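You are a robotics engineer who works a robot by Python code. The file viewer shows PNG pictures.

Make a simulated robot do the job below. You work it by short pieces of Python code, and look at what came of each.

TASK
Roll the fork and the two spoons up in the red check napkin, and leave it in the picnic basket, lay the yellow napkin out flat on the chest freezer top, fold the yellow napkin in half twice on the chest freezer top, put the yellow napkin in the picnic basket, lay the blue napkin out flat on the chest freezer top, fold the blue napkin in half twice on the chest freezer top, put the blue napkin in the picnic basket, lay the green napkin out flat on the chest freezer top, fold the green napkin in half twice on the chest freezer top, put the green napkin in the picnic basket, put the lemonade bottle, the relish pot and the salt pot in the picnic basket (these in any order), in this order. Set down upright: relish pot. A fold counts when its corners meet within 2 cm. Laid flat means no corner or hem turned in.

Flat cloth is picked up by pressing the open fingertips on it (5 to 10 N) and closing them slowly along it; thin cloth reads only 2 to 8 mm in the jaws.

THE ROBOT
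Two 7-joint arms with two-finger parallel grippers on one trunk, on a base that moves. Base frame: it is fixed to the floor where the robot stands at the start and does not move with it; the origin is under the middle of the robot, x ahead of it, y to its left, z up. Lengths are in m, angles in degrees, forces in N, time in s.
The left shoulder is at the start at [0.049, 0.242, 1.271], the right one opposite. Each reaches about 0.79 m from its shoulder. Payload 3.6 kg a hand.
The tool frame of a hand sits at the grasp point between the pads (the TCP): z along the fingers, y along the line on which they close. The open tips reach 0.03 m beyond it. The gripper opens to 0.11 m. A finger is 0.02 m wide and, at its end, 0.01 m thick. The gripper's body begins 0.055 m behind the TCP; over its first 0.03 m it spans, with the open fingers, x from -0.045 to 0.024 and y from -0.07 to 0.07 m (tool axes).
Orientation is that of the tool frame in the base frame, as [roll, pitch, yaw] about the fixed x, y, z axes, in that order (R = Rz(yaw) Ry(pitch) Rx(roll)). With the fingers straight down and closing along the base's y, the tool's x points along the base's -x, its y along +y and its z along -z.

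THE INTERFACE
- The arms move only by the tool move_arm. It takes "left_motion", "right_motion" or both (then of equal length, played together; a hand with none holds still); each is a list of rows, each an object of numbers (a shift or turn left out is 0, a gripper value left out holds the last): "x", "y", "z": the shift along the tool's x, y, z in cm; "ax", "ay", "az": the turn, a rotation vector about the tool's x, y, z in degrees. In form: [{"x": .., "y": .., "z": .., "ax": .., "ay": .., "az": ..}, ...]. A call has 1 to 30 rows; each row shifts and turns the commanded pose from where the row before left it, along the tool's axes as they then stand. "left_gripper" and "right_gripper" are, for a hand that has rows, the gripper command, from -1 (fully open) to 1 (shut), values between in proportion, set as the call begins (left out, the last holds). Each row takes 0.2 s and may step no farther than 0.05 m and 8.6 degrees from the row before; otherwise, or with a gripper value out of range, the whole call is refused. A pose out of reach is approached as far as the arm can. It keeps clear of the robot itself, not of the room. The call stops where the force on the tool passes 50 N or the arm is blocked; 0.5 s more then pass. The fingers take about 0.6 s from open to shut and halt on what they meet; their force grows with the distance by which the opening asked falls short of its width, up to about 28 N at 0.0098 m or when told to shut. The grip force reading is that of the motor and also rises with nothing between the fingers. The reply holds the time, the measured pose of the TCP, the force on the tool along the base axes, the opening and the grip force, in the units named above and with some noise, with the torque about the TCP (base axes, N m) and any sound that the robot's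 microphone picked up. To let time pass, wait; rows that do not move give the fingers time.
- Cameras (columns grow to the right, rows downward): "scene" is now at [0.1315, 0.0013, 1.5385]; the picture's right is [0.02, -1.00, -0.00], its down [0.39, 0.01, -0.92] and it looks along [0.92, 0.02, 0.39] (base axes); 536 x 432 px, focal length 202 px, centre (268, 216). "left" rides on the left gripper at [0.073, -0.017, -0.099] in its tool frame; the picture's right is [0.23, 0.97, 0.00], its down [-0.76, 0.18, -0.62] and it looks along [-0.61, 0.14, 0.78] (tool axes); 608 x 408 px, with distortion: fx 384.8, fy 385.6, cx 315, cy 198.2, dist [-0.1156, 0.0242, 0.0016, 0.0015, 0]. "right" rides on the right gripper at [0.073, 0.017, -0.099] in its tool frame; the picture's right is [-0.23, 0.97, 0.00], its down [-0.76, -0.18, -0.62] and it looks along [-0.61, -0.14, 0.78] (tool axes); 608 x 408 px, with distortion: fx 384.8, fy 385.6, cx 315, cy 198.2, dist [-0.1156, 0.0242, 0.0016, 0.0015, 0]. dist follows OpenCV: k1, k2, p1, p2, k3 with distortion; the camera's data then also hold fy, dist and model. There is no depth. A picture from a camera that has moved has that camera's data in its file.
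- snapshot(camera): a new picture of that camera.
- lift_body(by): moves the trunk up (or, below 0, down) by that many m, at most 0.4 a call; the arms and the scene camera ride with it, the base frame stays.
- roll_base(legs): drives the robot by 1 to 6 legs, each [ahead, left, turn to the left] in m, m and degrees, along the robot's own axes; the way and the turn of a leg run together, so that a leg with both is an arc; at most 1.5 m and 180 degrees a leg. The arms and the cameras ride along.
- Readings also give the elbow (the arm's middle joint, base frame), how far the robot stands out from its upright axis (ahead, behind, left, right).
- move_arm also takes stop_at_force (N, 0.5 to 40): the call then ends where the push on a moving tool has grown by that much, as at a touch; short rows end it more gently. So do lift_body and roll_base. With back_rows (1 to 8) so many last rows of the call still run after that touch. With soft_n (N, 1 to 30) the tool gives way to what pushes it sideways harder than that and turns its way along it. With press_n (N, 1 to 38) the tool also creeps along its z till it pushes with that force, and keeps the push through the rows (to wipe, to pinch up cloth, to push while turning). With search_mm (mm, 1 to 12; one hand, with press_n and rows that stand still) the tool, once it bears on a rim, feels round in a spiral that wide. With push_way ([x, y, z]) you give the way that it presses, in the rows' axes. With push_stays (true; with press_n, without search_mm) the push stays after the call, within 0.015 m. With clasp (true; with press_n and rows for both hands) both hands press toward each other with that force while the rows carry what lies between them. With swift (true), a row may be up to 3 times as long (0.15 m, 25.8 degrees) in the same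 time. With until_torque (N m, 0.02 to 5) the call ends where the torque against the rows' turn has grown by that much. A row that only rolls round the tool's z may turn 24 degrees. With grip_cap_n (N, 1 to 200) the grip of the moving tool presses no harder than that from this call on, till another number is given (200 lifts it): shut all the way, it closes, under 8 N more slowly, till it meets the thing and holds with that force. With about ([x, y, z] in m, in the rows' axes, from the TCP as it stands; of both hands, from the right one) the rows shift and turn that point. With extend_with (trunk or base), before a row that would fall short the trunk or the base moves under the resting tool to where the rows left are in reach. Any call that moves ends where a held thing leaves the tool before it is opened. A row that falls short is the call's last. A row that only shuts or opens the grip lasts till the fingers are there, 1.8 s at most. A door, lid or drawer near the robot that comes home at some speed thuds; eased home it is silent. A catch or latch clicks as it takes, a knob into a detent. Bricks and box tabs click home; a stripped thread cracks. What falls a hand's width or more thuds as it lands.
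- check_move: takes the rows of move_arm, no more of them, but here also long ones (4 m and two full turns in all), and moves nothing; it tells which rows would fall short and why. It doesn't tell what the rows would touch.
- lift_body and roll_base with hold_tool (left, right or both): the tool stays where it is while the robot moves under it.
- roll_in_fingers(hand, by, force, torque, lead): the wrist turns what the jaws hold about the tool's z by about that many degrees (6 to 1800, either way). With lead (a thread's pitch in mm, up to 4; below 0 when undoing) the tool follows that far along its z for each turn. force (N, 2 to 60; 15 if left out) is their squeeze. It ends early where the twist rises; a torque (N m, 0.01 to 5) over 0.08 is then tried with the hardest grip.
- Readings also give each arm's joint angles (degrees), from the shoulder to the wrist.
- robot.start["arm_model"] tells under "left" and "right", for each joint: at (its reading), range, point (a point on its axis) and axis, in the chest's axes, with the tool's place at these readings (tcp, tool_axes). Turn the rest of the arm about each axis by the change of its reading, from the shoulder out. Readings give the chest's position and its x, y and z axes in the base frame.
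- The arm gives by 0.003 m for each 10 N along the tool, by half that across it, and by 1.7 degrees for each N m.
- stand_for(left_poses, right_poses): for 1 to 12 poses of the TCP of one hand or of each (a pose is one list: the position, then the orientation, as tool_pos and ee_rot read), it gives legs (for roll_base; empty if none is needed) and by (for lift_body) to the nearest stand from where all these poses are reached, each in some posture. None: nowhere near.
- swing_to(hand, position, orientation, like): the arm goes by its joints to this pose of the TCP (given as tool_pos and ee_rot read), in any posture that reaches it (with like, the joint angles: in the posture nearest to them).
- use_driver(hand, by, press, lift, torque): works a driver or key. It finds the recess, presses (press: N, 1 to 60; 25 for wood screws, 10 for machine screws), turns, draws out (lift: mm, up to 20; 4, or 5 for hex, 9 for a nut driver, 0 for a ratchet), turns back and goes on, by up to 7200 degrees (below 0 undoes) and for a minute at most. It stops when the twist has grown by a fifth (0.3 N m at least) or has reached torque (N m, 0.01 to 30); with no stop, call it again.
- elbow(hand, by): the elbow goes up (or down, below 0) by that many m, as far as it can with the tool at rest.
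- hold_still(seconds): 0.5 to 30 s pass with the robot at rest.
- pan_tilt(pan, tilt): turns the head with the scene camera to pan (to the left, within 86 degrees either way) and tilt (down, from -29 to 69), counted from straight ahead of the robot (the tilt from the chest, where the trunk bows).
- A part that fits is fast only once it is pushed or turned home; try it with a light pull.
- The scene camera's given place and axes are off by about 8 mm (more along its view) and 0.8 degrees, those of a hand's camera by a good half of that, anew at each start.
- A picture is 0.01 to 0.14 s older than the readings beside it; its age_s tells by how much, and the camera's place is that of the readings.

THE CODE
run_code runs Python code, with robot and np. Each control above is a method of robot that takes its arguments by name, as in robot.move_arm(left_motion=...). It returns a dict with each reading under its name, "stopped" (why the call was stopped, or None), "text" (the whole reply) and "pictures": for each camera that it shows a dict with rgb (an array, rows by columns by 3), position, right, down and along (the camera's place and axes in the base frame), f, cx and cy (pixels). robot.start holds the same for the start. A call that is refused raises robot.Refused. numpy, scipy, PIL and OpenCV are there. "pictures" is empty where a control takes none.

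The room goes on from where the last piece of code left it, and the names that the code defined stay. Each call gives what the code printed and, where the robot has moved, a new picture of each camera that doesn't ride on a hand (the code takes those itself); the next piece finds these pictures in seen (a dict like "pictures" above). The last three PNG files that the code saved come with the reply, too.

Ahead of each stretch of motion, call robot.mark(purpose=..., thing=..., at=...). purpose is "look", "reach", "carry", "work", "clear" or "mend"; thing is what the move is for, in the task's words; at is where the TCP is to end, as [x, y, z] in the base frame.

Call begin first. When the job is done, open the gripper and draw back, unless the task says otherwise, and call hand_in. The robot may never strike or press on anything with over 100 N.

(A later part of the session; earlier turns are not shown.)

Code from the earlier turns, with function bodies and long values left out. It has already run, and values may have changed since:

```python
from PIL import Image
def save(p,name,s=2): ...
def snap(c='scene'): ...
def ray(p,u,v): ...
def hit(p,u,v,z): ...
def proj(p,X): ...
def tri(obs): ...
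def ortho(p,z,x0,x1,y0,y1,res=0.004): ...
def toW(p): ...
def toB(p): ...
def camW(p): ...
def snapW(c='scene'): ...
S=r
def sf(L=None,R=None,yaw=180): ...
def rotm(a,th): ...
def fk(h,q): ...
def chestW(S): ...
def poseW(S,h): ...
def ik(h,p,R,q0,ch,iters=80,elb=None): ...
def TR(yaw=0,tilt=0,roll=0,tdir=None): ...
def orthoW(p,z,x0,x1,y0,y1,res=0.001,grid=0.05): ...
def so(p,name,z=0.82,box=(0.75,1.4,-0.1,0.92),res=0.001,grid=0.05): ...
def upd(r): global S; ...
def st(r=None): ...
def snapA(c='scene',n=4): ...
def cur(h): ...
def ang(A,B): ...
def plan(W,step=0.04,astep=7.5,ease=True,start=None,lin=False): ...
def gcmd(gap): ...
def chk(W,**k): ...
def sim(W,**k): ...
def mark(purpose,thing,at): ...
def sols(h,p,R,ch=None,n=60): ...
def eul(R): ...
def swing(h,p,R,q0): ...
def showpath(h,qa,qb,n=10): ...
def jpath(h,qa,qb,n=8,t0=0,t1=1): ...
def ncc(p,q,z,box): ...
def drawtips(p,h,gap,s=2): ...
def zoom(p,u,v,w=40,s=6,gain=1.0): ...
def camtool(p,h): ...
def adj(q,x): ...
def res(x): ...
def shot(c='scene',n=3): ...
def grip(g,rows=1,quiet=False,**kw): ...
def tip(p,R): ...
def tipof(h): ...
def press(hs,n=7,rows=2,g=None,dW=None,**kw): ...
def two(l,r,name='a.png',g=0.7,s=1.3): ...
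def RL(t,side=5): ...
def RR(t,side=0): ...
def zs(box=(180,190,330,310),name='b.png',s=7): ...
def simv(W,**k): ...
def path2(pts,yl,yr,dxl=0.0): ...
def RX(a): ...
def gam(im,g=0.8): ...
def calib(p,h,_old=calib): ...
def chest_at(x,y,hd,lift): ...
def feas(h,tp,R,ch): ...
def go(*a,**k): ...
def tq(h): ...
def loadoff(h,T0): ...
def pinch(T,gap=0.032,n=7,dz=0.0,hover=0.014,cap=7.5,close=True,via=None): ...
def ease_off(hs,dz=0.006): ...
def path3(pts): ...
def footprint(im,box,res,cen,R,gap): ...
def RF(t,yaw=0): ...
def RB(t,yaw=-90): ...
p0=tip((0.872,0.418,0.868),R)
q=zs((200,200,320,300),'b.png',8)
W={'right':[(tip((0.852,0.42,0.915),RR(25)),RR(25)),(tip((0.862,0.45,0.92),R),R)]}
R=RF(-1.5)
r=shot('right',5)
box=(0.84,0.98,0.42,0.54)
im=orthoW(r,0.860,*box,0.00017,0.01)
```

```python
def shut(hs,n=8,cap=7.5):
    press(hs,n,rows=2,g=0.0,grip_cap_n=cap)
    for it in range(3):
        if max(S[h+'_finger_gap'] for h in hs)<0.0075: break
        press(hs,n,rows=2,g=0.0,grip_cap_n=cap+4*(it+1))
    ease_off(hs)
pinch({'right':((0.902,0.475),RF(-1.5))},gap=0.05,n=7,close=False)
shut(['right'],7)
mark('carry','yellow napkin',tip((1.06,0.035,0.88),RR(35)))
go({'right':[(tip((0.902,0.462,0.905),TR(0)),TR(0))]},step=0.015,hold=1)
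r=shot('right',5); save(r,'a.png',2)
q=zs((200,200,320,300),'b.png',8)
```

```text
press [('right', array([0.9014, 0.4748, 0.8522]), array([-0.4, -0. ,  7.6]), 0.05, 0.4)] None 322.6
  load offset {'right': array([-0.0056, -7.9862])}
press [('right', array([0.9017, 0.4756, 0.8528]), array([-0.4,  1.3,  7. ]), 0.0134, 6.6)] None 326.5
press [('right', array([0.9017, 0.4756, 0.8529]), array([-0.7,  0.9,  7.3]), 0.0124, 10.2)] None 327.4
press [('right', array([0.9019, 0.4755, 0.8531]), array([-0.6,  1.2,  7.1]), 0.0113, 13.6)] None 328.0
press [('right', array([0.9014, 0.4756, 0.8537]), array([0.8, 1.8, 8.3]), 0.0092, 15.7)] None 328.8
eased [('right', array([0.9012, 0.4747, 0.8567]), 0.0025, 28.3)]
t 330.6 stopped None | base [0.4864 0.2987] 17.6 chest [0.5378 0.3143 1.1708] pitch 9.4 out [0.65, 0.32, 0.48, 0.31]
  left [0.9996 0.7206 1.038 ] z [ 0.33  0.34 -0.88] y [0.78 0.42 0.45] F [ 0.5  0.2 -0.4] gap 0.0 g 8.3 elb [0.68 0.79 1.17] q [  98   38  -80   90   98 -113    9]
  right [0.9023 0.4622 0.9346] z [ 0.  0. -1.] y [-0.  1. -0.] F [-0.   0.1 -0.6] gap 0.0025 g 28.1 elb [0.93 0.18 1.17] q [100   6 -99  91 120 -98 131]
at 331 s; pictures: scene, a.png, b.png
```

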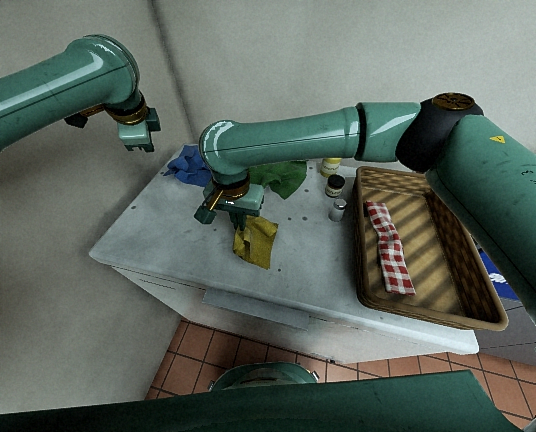

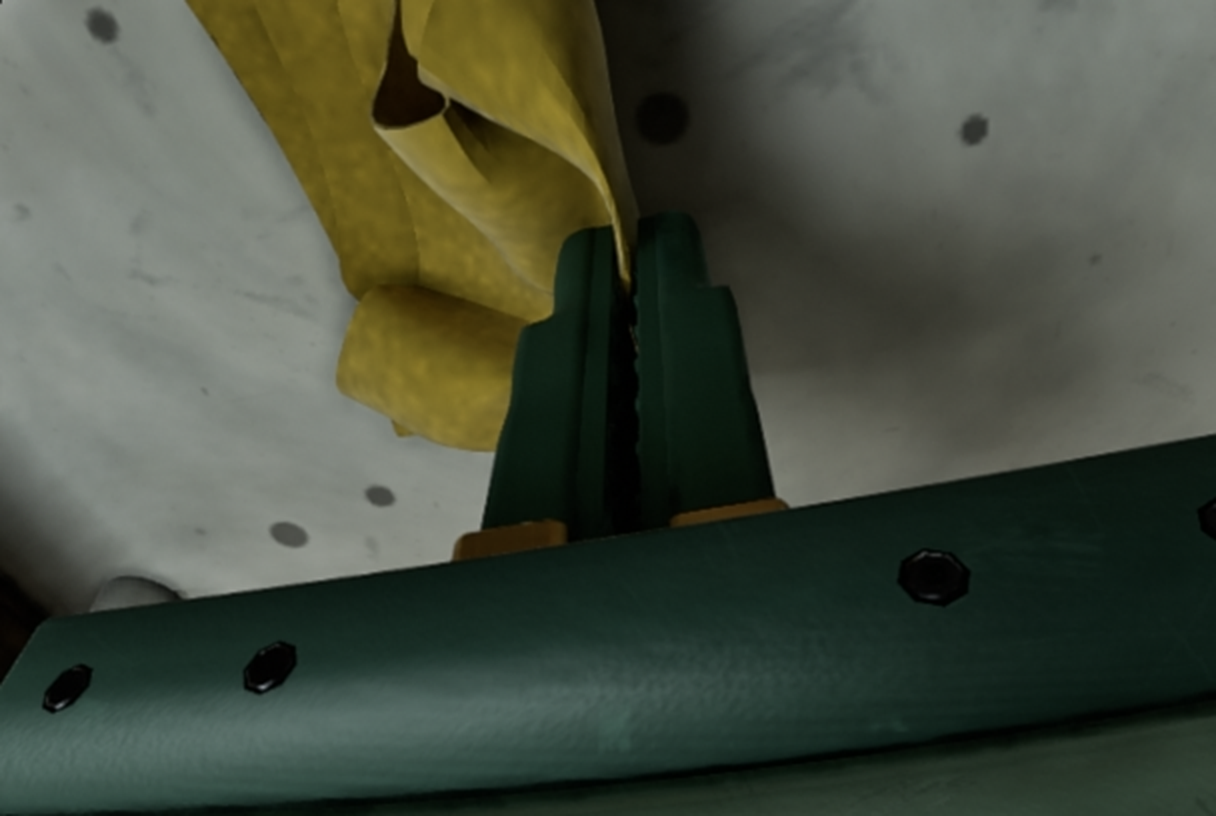

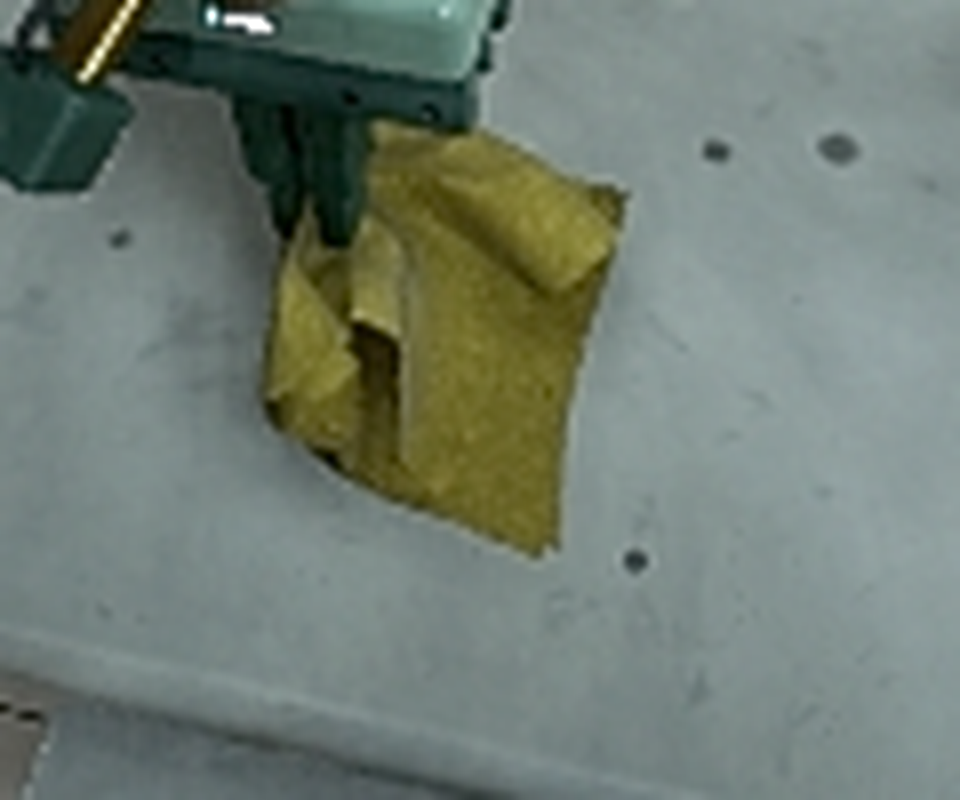

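```python
W={'right':[(tip((0.902,0.425,0.97),TR(0)),TR(0)),(tip((0.905,0.39,1.07),TR(10)),TR(10)),(tip((0.94,0.25,1.10),TR(45)),TR(45)),(tip((1.04,0.08,1.10),RR(8)),RR(8)),(tip((1.125,0.036,1.03),RR(12)),RR(12))]}
simv(W); print(chk(W))
```

```text
right err 0.0 q [  74.   60.  -39.   92.  123. -140.    1.] elb [ 0.87 -0.11  1.11] maxY 0.166 minZ 1.115 margin j5 6
rows 20 | every row is in reach
every row is in reach
at 331 s; pictures: scene
```

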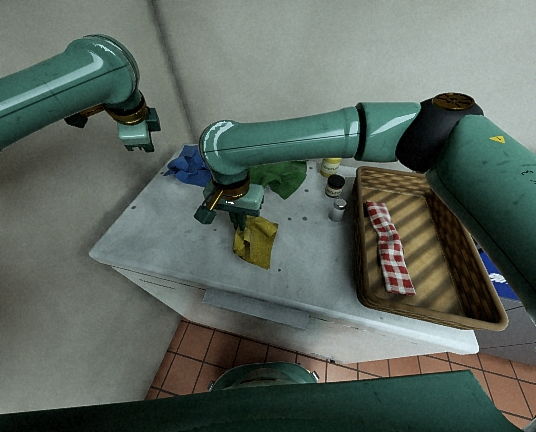

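```python
go(W,step=0.03,hold=3)
r=shot('right',5); save(r,'a.png',2)
q=zs((320,130,480,270),'b.png',6)
```

```text
t 336.1 stopped None | base [0.4864 0.2987] 17.6 chest [0.5381 0.3142 1.1705] pitch 9.4 out [0.65, 0.32, 0.48, 0.58]
  left [0.9997 0.7208 1.0376] z [ 0.32  0.34 -0.88] y [0.79 0.42 0.45] F [ 0.3  0.  -0.2] gap 0.0 g 8.3 elb [0.68 0.79 1.17] q [  98   38  -80   90   98 -114    9]
  right [1.1175 0.0348 1.0589] z [ 0.2  -0.   -0.98] y [-0.98  0.   -0.2 ] F [ 0.2  0.3 -0.3] gap 0.0025 g 27.5 elb [ 0.86 -0.13  1.15] q [  89   66  -62   92  122 -125   -6]
at 336 s; pictures: scene, a.png, b.png
```

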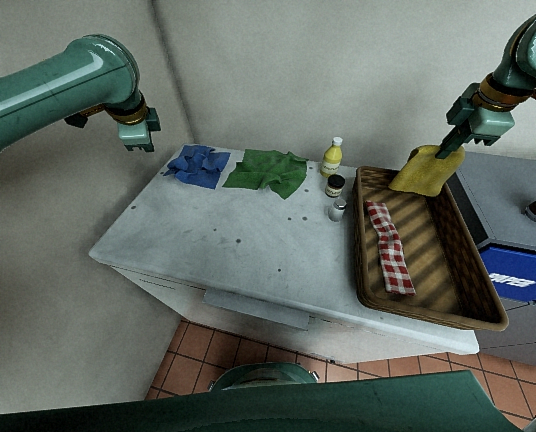

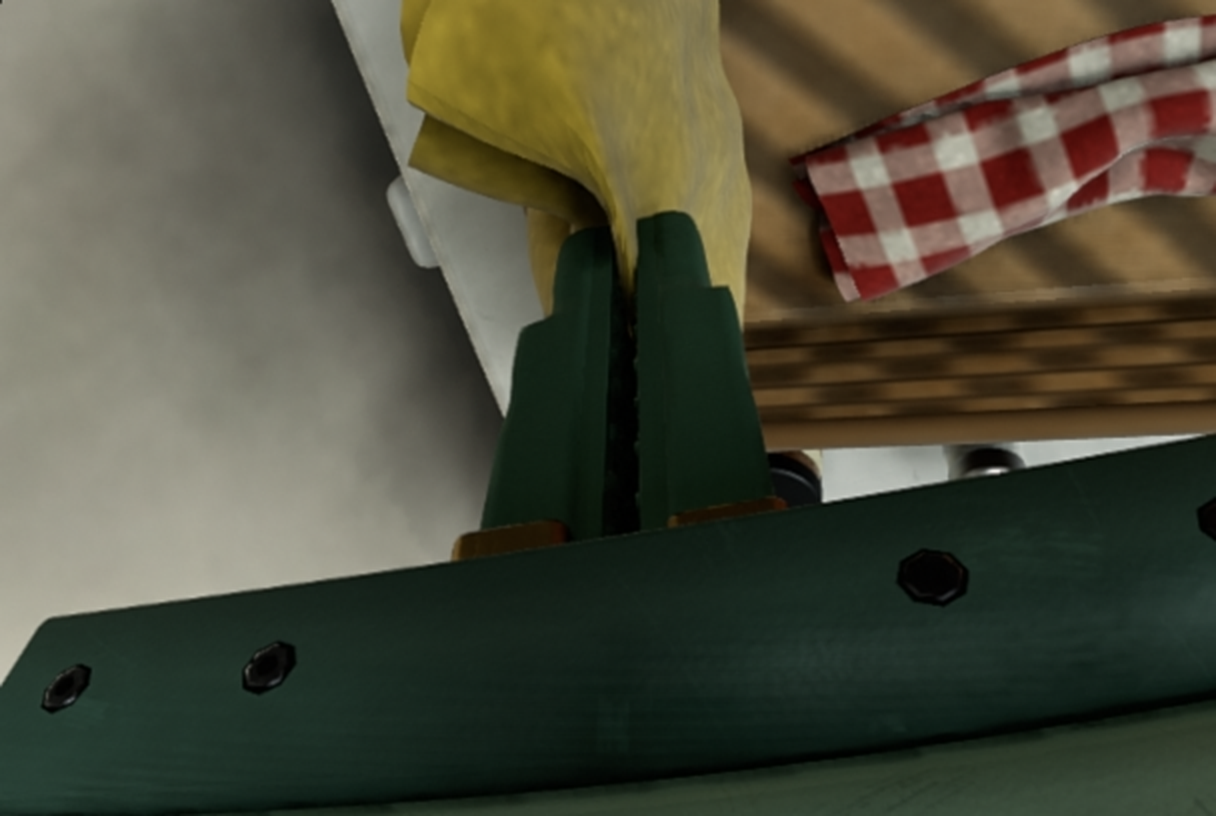

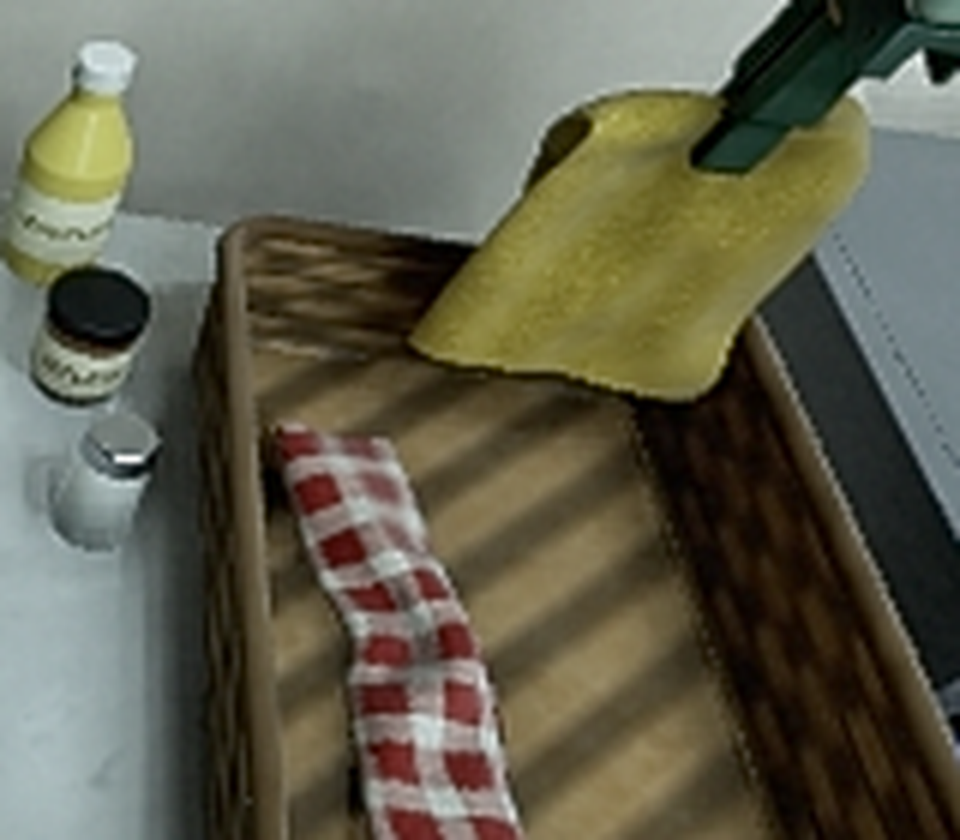

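```python
def hitx(p,u,v,x):
    o,d=ray(p,u,v); return o+d*(x-o[0])/d[0]
for x in (1.12,1.14): print(hitx(q,320+411/6,130+343/6,x),hitx(q,320+715/6,130+395/6,x))
Y=0.034
W={'right':[(tip((1.115,Y,0.985),RR(15)),RR(15)),(tip((1.09,Y,0.955),RR(25)),RR(25)),(tip((1.065,Y,0.92),RR(33)),RR(33)),(tip((1.05,Y,0.885),RR(36)),RR(36))]}
simv(W)
go(W,step=0.015,hold=2,stop_at_force=6)
r=shot('right',5); save(r,'a.png',2)
q=zs((320,130,480,270),'b.png',6)
```

```text
[1.12   0.1    0.9122] [ 1.12   -0.0313  0.9093]
[1.14   0.0903 0.8956] [ 1.14   -0.0465  0.8926]
right err 0.0001 q [ 55.  86. -67. 128.  59. -72.   5.] elb [ 0.76 -0.19  1.14] maxY -0.132 minZ 1.136 margin j4 16
t 344.0 stopped None | base [0.4864 0.2987] 17.6 chest [0.5379 0.3142 1.1705] pitch 9.4 out [0.65, 0.32, 0.48, 0.62]
  left [0.9995 0.7208 1.0377] z [ 0.33  0.34 -0.88] y [0.78 0.43 0.45] F [ 0.5  0.3 -0.5] gap 0.0 g 8.7 elb [0.68 0.79 1.17] q [  98   38  -80   90   98 -114    9]
  right [1.0325 0.0351 0.9097] z [ 0.59  0.   -0.81] y [-0.81  0.   -0.59] F [-0.3  0.6  0.4] gap 0.0025 g 28.2 elb [ 0.76 -0.19  1.14] q [ 56  86 -68 128  59 -72   5]
at 344 s; pictures: scene, a.png, b.png
```

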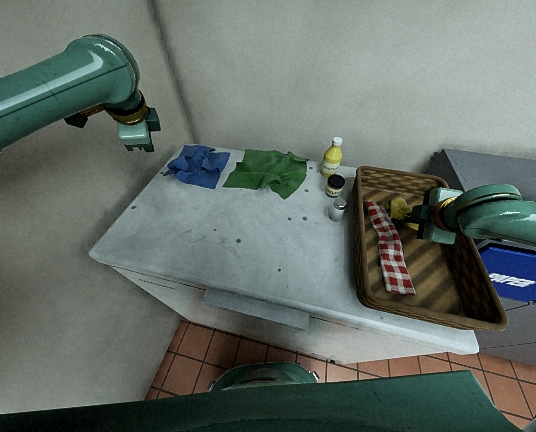

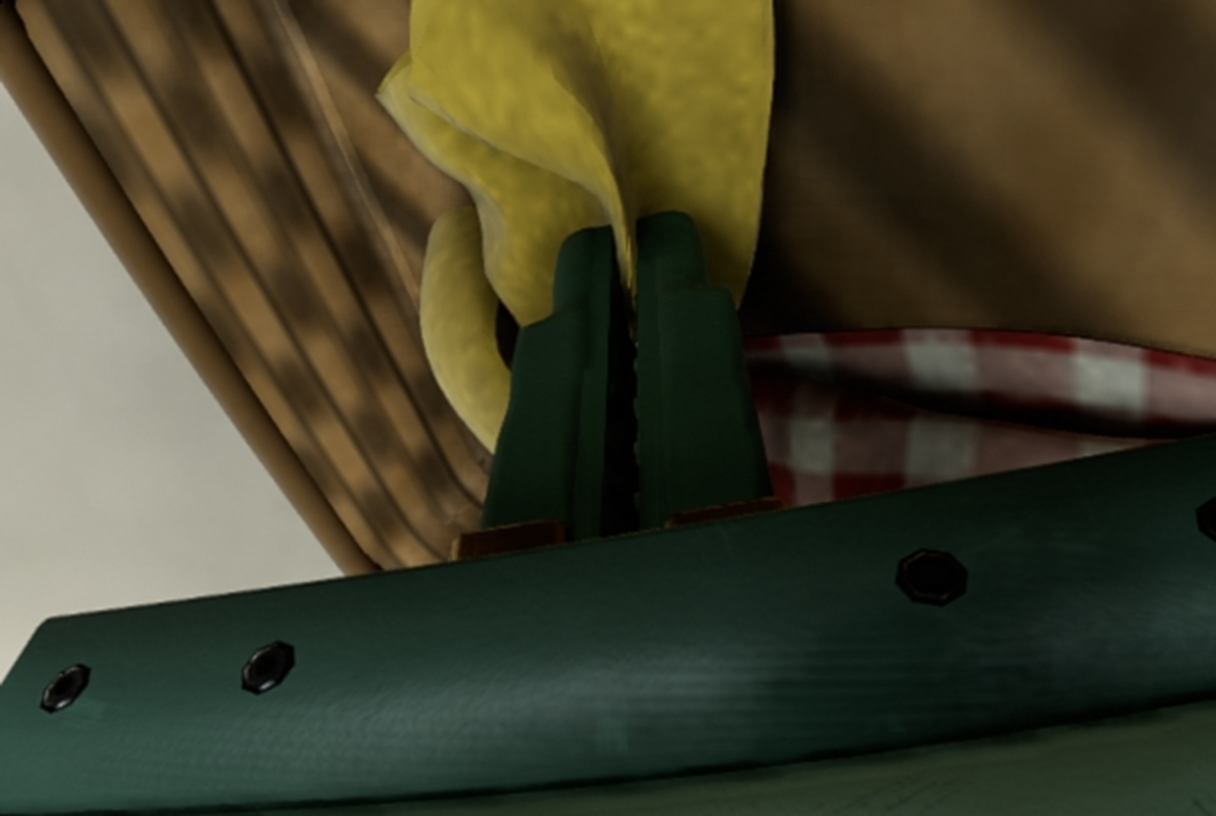

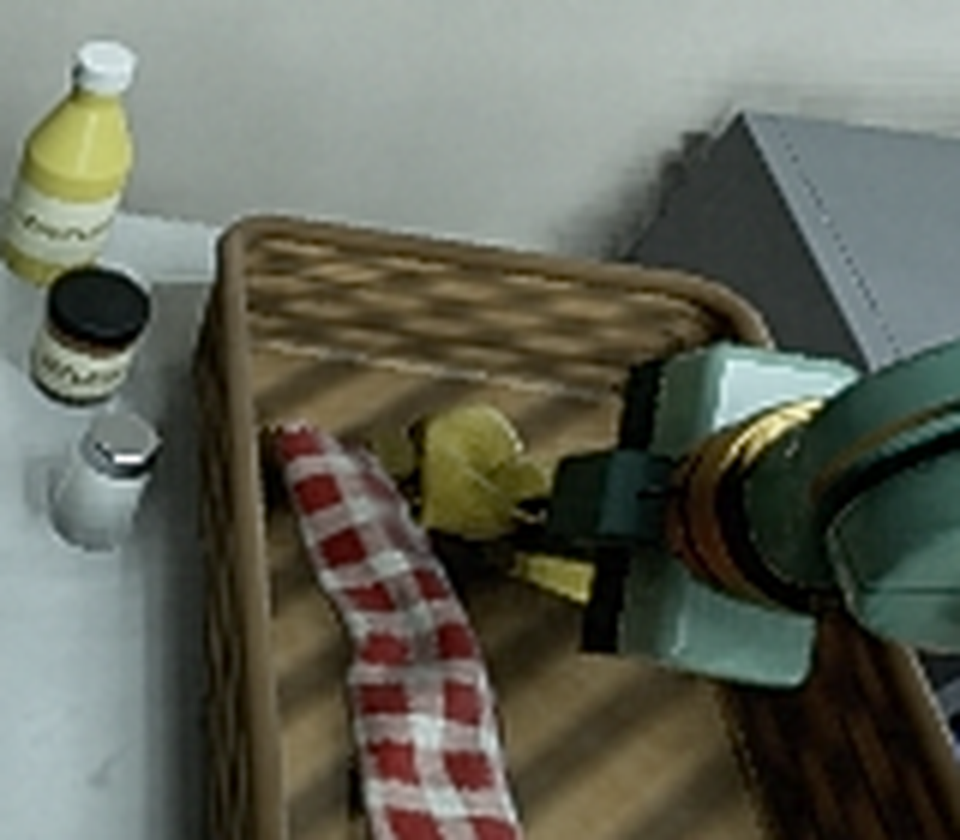

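```python
mark('mend','yellow napkin',tip((1.13,Y,1.02),RR(20)))
W={'right':[(tip((1.085,Y,0.94),RR(28)),RR(28)),(tip((1.13,Y-0.002,1.015),RR(22)),RR(22))]}
go(W,step=0.02,hold=3)
r=shot('right',5); save(r,'a.png',2)
q=zs((320,130,480,270),'b.png',6)
```

```text
t 346.4 stopped None | base [0.4864 0.2987] 17.6 chest [0.538  0.3142 1.1705] pitch 9.4 out [0.65, 0.32, 0.48, 0.6]
  left [0.9996 0.7208 1.0377] z [ 0.32  0.34 -0.88] y [0.79 0.42 0.45] F [ 0.5  0.3 -0.3] gap 0.0 g 8.8 elb [0.68 0.79 1.17] q [  98   38  -80   90   98 -114    9]
  right [1.1185 0.0318 1.0432] z [ 0.37 -0.   -0.93] y [-0.93  0.   -0.37] F [-0.   0.3 -0.1] gap 0.0025 g 28.2 elb [ 0.83 -0.15  1.14] q [  80   71  -56  102  107 -110  -10]
at 347 s; pictures: scene, a.png, b.png
```

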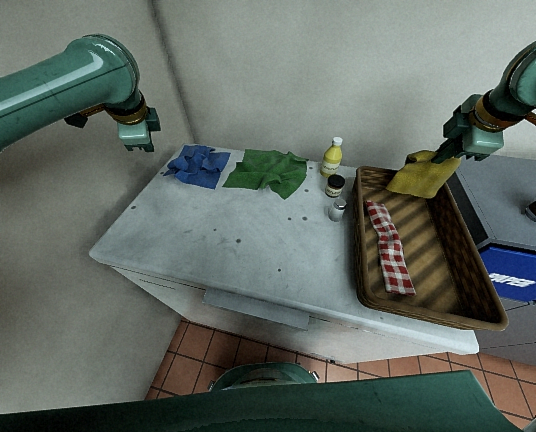

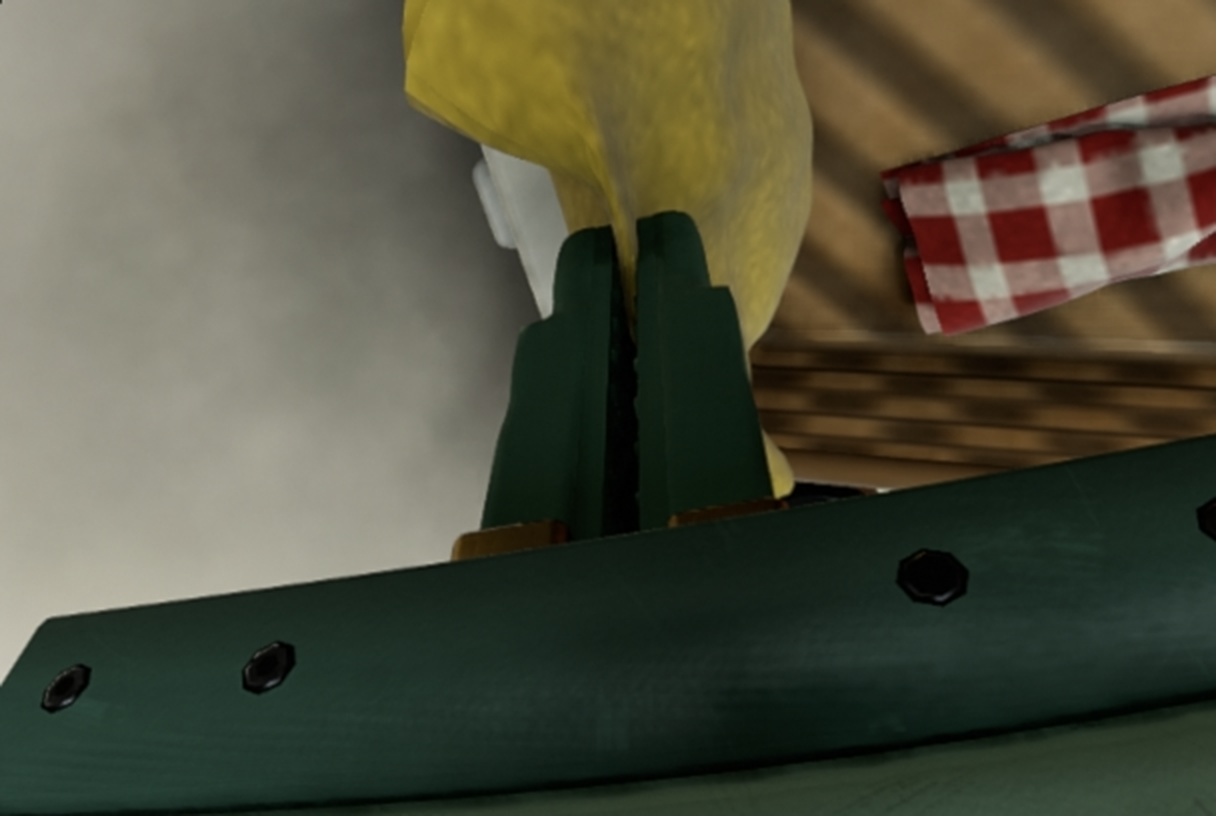

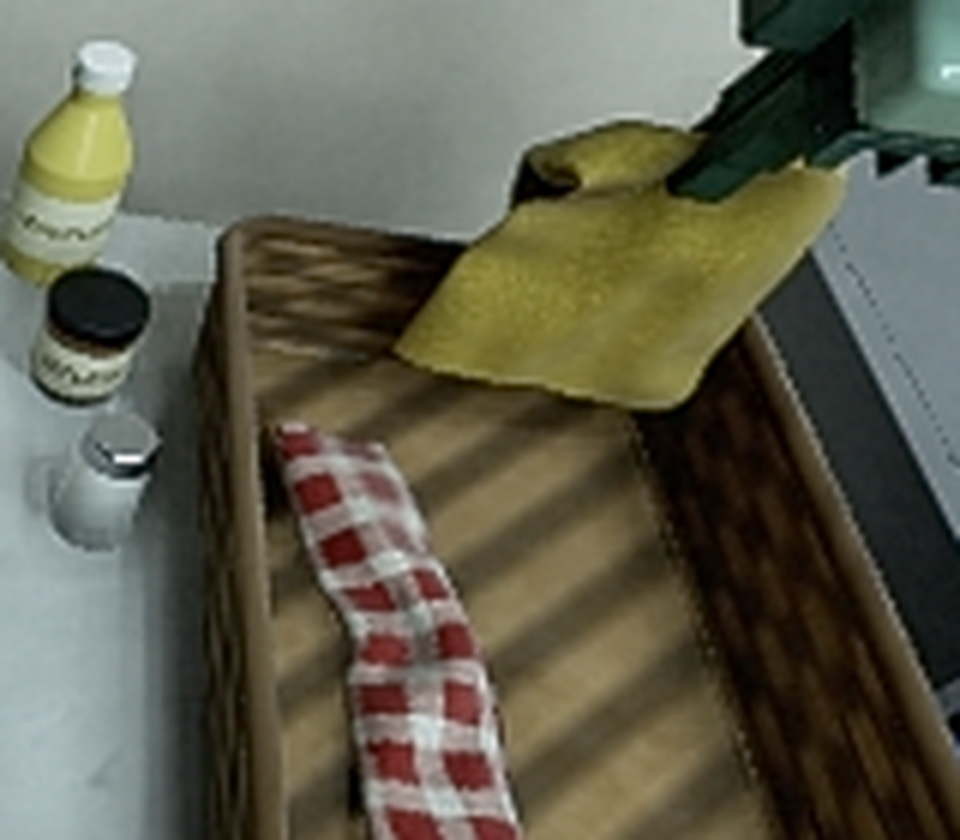

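```python
tp=tipof('right'); print(tp)
for x in (1.10,1.11,1.12,1.13,1.14,1.15):
    a=hitx(q,320+396/6-.42,130+350/6-.42,x); b=hitx(q,320+690/6-.42,130+402/6-.42,x); m=hitx(q,320+560/6-.42,130+393/6-.42,x)
    print(x,a,b,m,round(np.linalg.norm(m-tp),3),round(np.linalg.norm(a-b),3))
print(proj(q,tp) if True else 0, (320+690/6,130+190/6))
```

```text
[1.1297 0.0318 1.0154]
1.1 [1.1    0.1154 0.9247] [ 1.1    -0.0081  0.9211] [1.1    0.0415 0.9147] 0.105 0.124
1.11 [1.11   0.1107 0.9163] [ 1.11   -0.0155  0.9126] [1.11   0.0352 0.9061] 0.111 0.126
1.12 [1.12   0.1059 0.9079] [ 1.12   -0.0229  0.9042] [1.12   0.0288 0.8976] 0.118 0.129
1.13 [1.13   0.1012 0.8995] [ 1.13   -0.0304  0.8957] [1.13   0.0225 0.889 ] 0.127 0.132
1.14 [1.14   0.0965 0.8911] [ 1.14   -0.0378  0.8873] [1.14   0.0161 0.8804] 0.136 0.134
1.15 [1.15   0.0917 0.8828] [ 1.15   -0.0452  0.8788] [1.15   0.0098 0.8718] 0.147 0.137
[[438.8552 157.4554]] (435.0, 161.66666666666666)
at 347 s; pictures: none, as the robot has not moved
```

```python
Y=0.032
mark('carry','yellow napkin',tip((1.04,Y,0.885),RR(36)))
W={'right':[(tip((1.166,Y,1.0),RR(24)),RR(24)),(tip((1.166,Y,0.972),RR(26)),RR(26)),(tip((1.135,Y,0.972),RR(29)),RR(29)),(tip((1.105,Y,0.965),RR(32)),RR(32)),(tip((1.075,Y,0.946),RR(35)),RR(35))]}
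simv(W)
go(W,step=0.015,hold=2)
r=shot('right',5); save(r,'a.png',2)
q=zs((320,130,480,270),'b.png',6)
```

```text
right err 0.0 q [ 61.  86. -58. 125.  76. -81.  -3.] elb [ 0.77 -0.19  1.15] maxY -0.133 minZ 1.123 margin j4 19
t 350.7 stopped None | base [0.4864 0.2987] 17.6 chest [0.5379 0.3142 1.1705] pitch 9.4 out [0.65, 0.32, 0.48, 0.62]
  left [0.9995 0.7207 1.0378] z [ 0.33  0.34 -0.88] y [0.78 0.43 0.45] F [ 0.3  0.3 -0.4] gap 0.0 g 8.6 elb [0.68 0.79 1.17] q [  98   38  -80   90   98 -114    9]
  right [1.0579 0.0315 0.9703] z [ 0.57  0.01 -0.82] y [-0.82  0.   -0.57] F [0.1 0.6 0.2] gap 0.0025 g 27.7 elb [ 0.77 -0.19  1.15] q [ 63  86 -60 125  76 -80  -4]
at 351 s; pictures: scene, a.png, b.png
```

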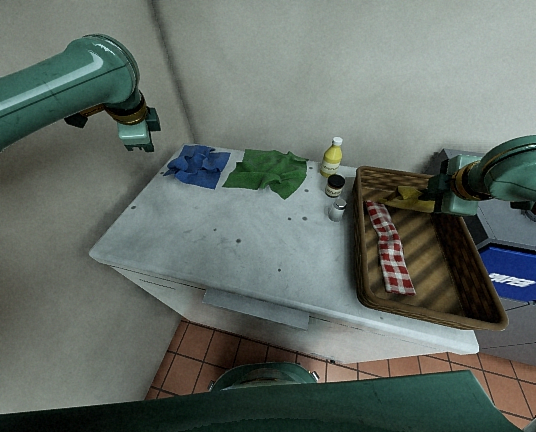

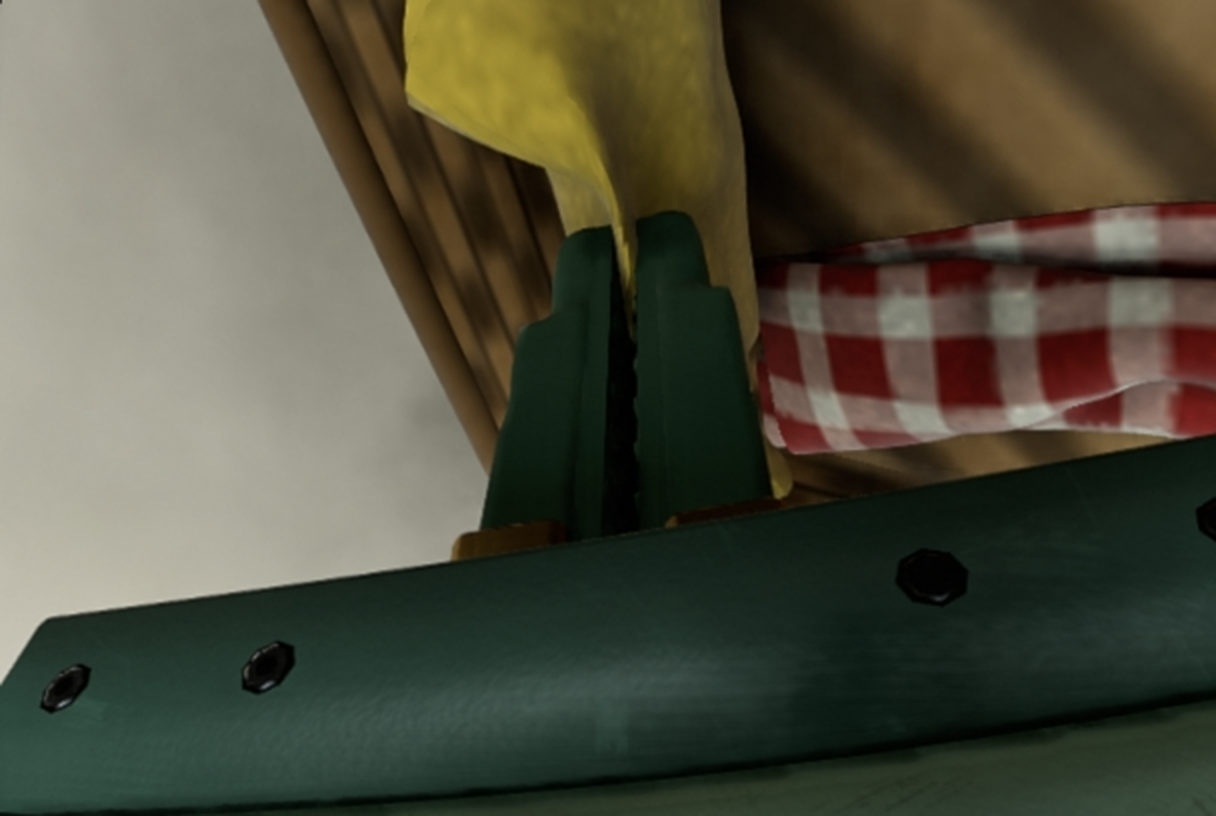

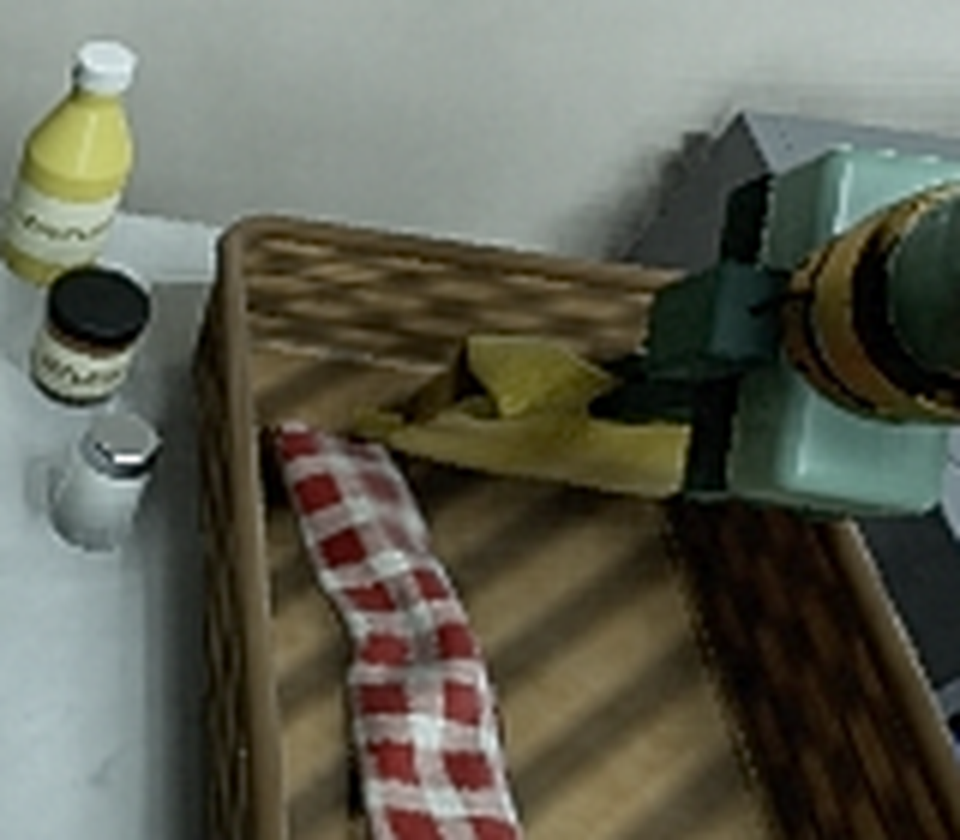

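```python
W={'right':[(tip((1.046,Y,0.932),RR(36)),RR(36)),(tip((1.024,Y,0.905),RR(37)),RR(37)),(tip((1.014,Y,0.884),RR(37)),RR(37))]}
simv(W)
go(W,step=0.012,hold=2)
r=shot('right',5); save(r,'a.png',2)
q=zs((320,130,480,270),'b.png',6)
```

```text
right err 0.0 q [ 53.  91. -69. 136.  52. -71.  11.] elb [ 0.74 -0.2   1.16] maxY -0.196 minZ 1.156 margin j4 8
t 353.0 stopped None | base [0.4864 0.2987] 17.6 chest [0.5378 0.3142 1.1705] pitch 9.4 out [0.65, 0.32, 0.48, 0.62]
  left [0.9994 0.7207 1.0378] z [ 0.33  0.34 -0.88] y [0.78 0.43 0.45] F [ 0.4  0.2 -0.4] gap 0.0 g 8.2 elb [0.68 0.79 1.17] q [  98   38  -80   90   98 -114    9]
  right [0.9958 0.0311 0.9079] z [ 0.6  0.  -0.8] y [-0.8 -0.  -0.6] F [-0.3  0.7  0.6] gap 0.0025 g 28.2 elb [ 0.74 -0.2   1.16] q [ 52  92 -69 136  52 -71  11]
at 353 s; pictures: scene, a.png, b.png
```

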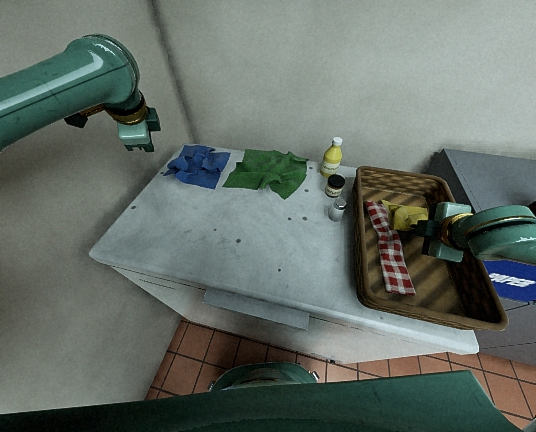

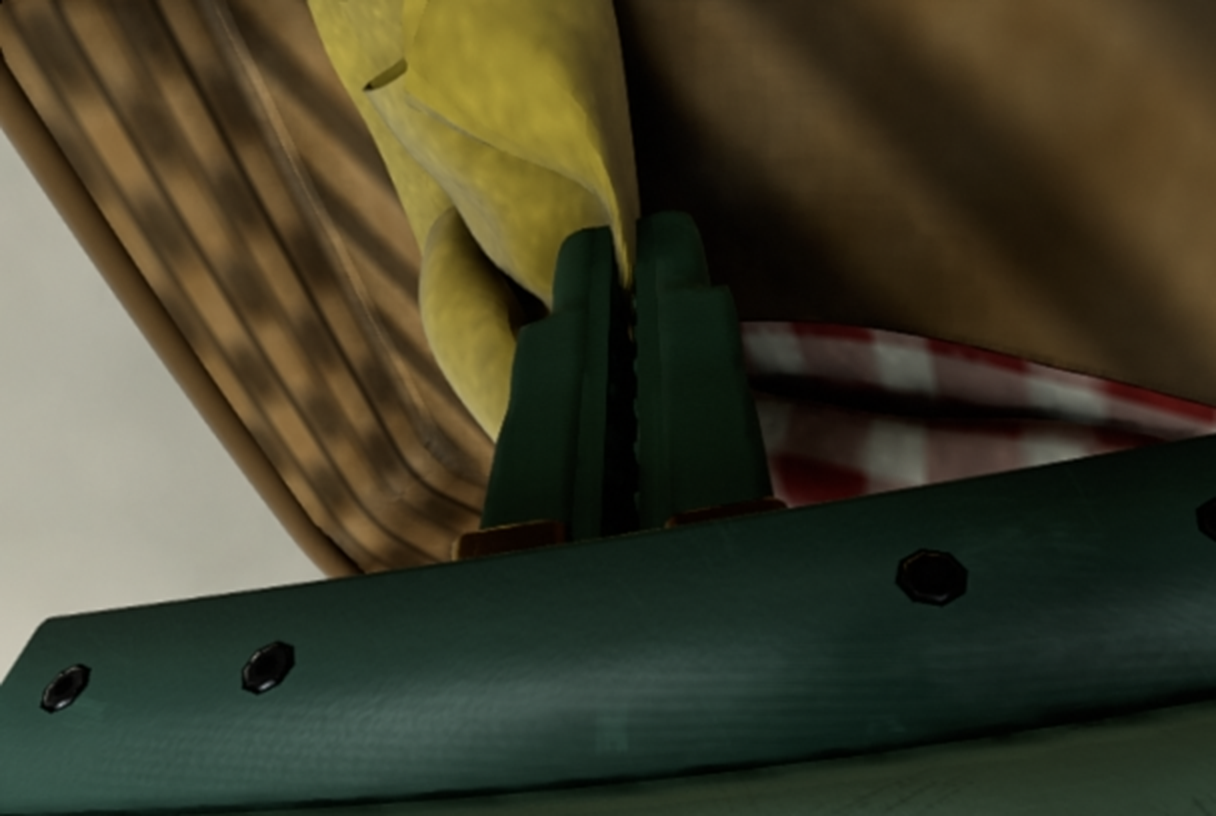

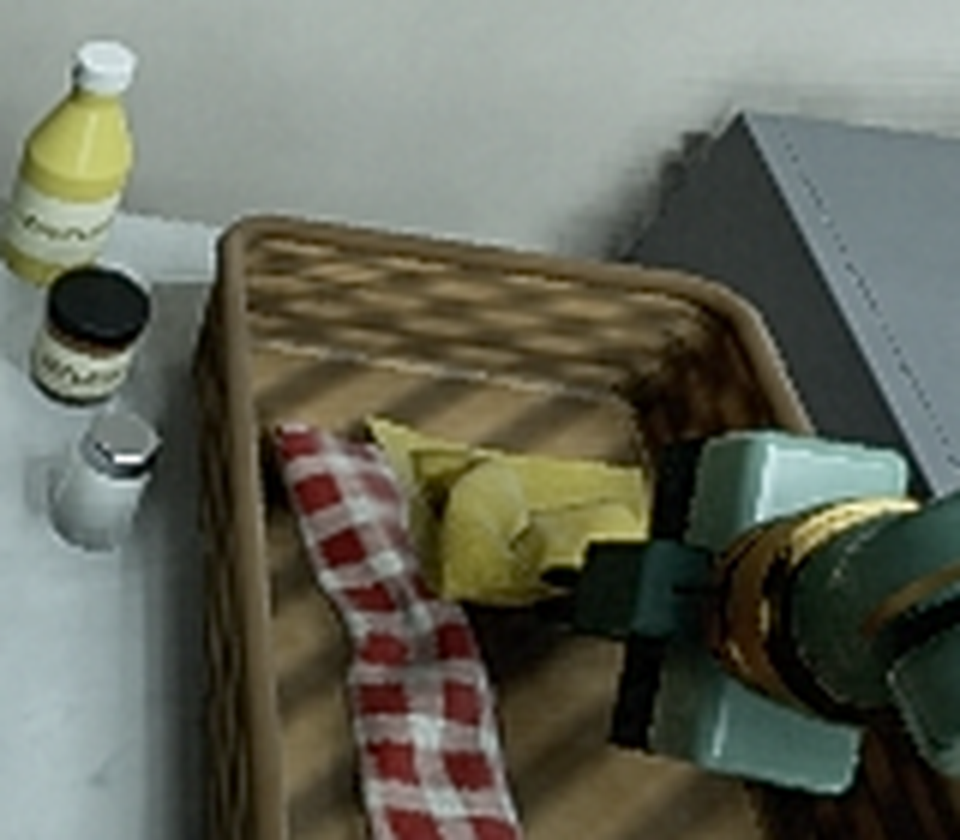

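```python
R=RR(37); p0=tip((1.014,Y,0.884),R)
mark('clear','yellow napkin',tip((1.04,0.04,0.99),RR(5)))
grip({'right':0.022},rows=1,quiet=True)
W={'right':[(p0-0.035*R[:,2],RR(33)),(tip((1.0,Y,0.95),RR(20)),RR(20)),(tip((1.04,0.04,0.99),RR(5)),RR(5))]}
simv(W)
go(W,step=0.02,hold=3)
r=shot('right',5); save(r,'a.png',2)
q=zs((320,130,480,270),'b.png',6)
```

```text
right err 0.0 q [  74.   73.  -53.  109.  129. -127.    5.] elb [ 0.82 -0.16  1.14] maxY -0.156 minZ 1.136 margin j4 5
t 356.6 stopped None | base [0.4864 0.2987] 17.6 chest [0.5379 0.3143 1.1705] pitch 9.4 out [0.65, 0.32, 0.48, 0.6]
  left [0.9995 0.7208 1.0377] z [ 0.33  0.34 -0.88] y [0.78 0.42 0.45] F [ 0.3 -0.1 -0.2] gap 0.0 g 8.6 elb [0.68 0.79 1.17] q [  98   38  -80   90   98 -114    9]
  right [1.0369 0.0395 1.0209] z [ 0.09  0.   -1.  ] y [-1.   -0.   -0.09] F [-0.2 -0.  -0.8] gap 0.0225 g 0.1 elb [ 0.82 -0.16  1.14] q [  74   73  -52  109  129 -127    5]
at 357 s; pictures: scene, a.png, b.png
```

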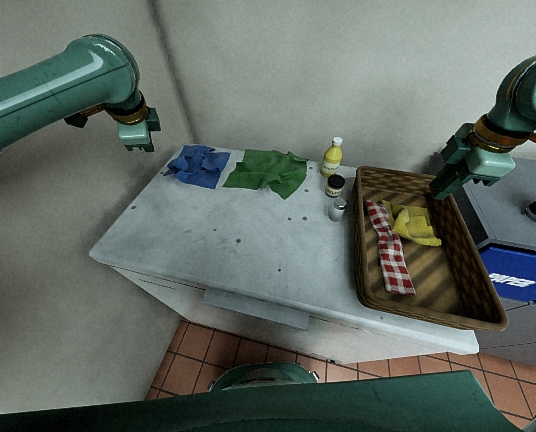

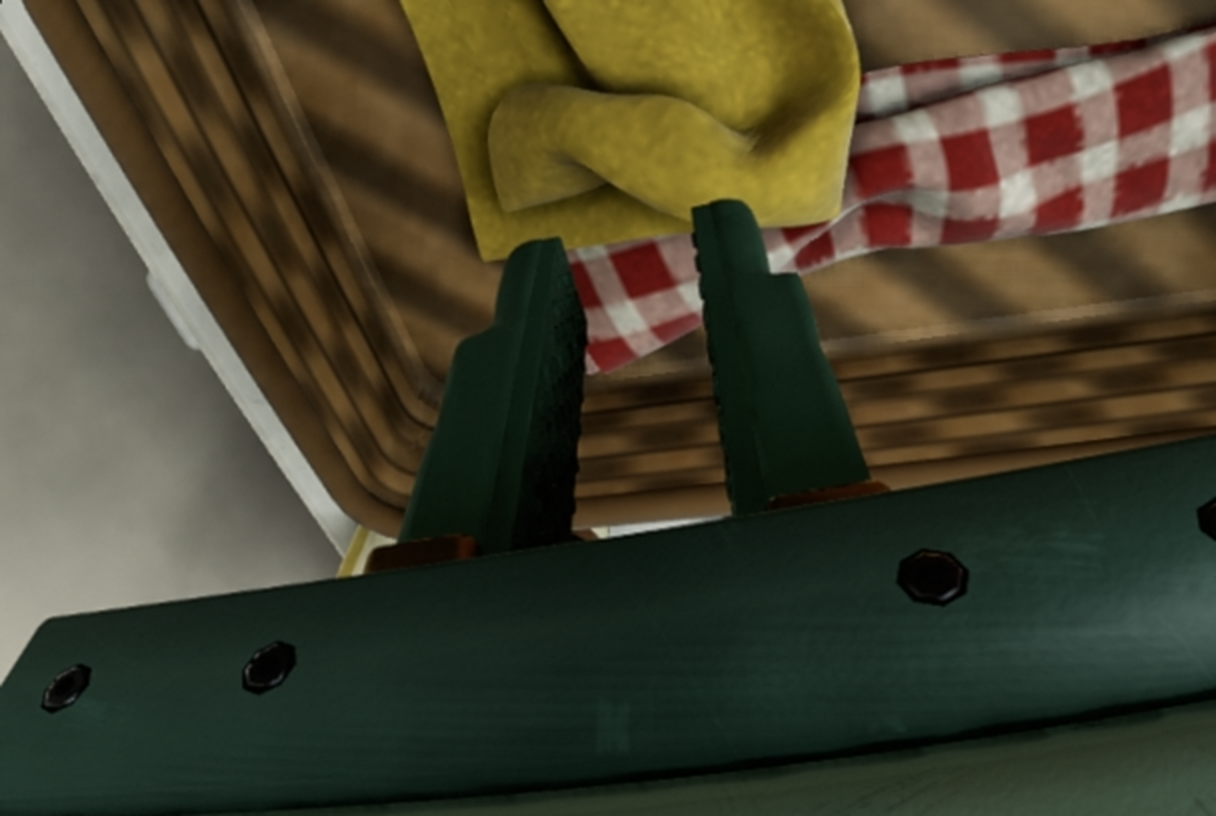

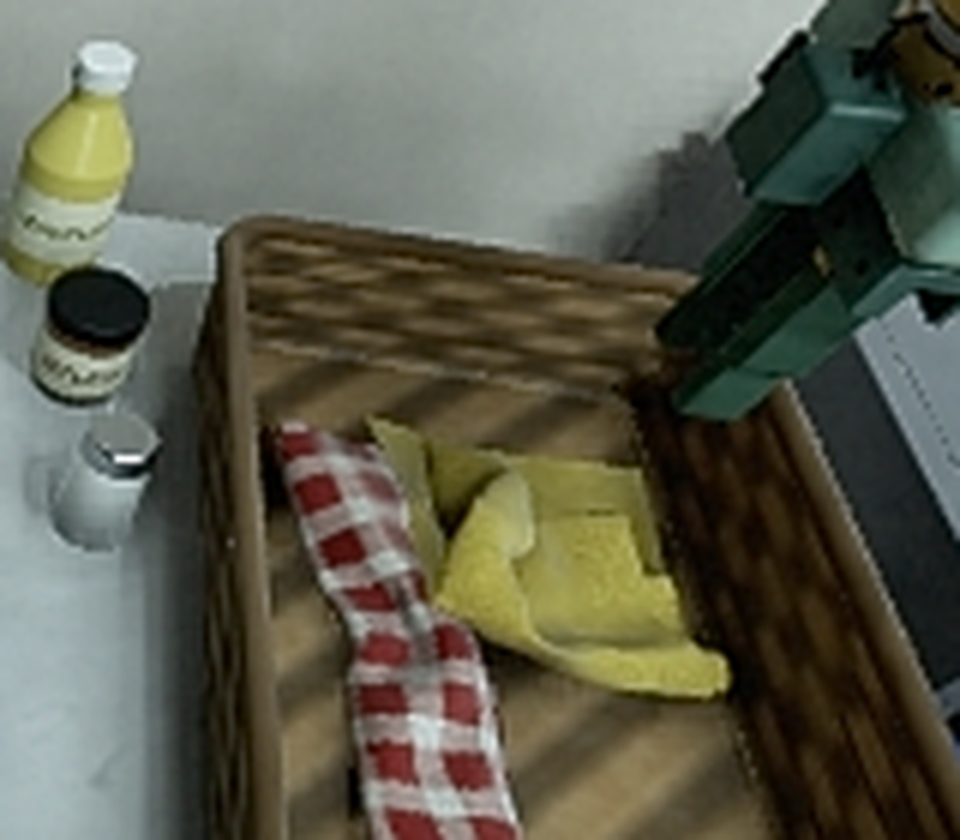

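```python
R=TR(90,22,tdir=-90)
mark('look','yellow napkin',tip((1.05,-0.01,0.96),R))
W={'right':[(tip((1.05,0.0,0.965),R),R)]}
simv(W); print(chk(W))
pc=W['right'][0][0]+R@np.array([0.073,0.017,-0.099]); print(pc, R@np.array([-0.61,-0.14,0.78]))
```

```text
right err 0.0 q [  83.   66.  -69.  103.  134. -152.   22.] elb [ 0.85 -0.13  1.14] maxY -0.127 minZ 1.134 margin j6 12
rows 5 | every row is in reach
every row is in reach
[ 1.033  -0.0194  1.112 ] [ 0.14    0.2734 -0.9517]
at 357 s; pictures: scene
```

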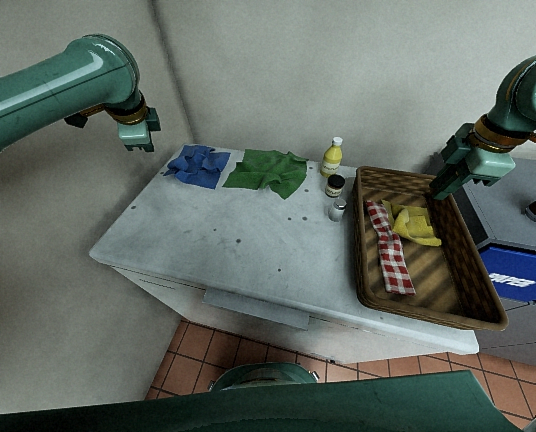

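```python
R=RR(5)
go({'right':[(tip((1.04,-0.025,0.975),R),R)]},grip={'right':0.10},step=0.02,hold=2,quiet=True)
r=shot('right',5); Image.fromarray(gam(r['rgb'],0.7)).resize((1216,816),Image.LANCZOS).save('a.png')
im=orthoW(r,0.868,0.94,1.17,-0.07,0.15,0.00025,0.01); Image.fromarray(gam(im,0.7)).save('c.png')
```

```text
at 358 s; pictures: scene, a.png, c.png
```

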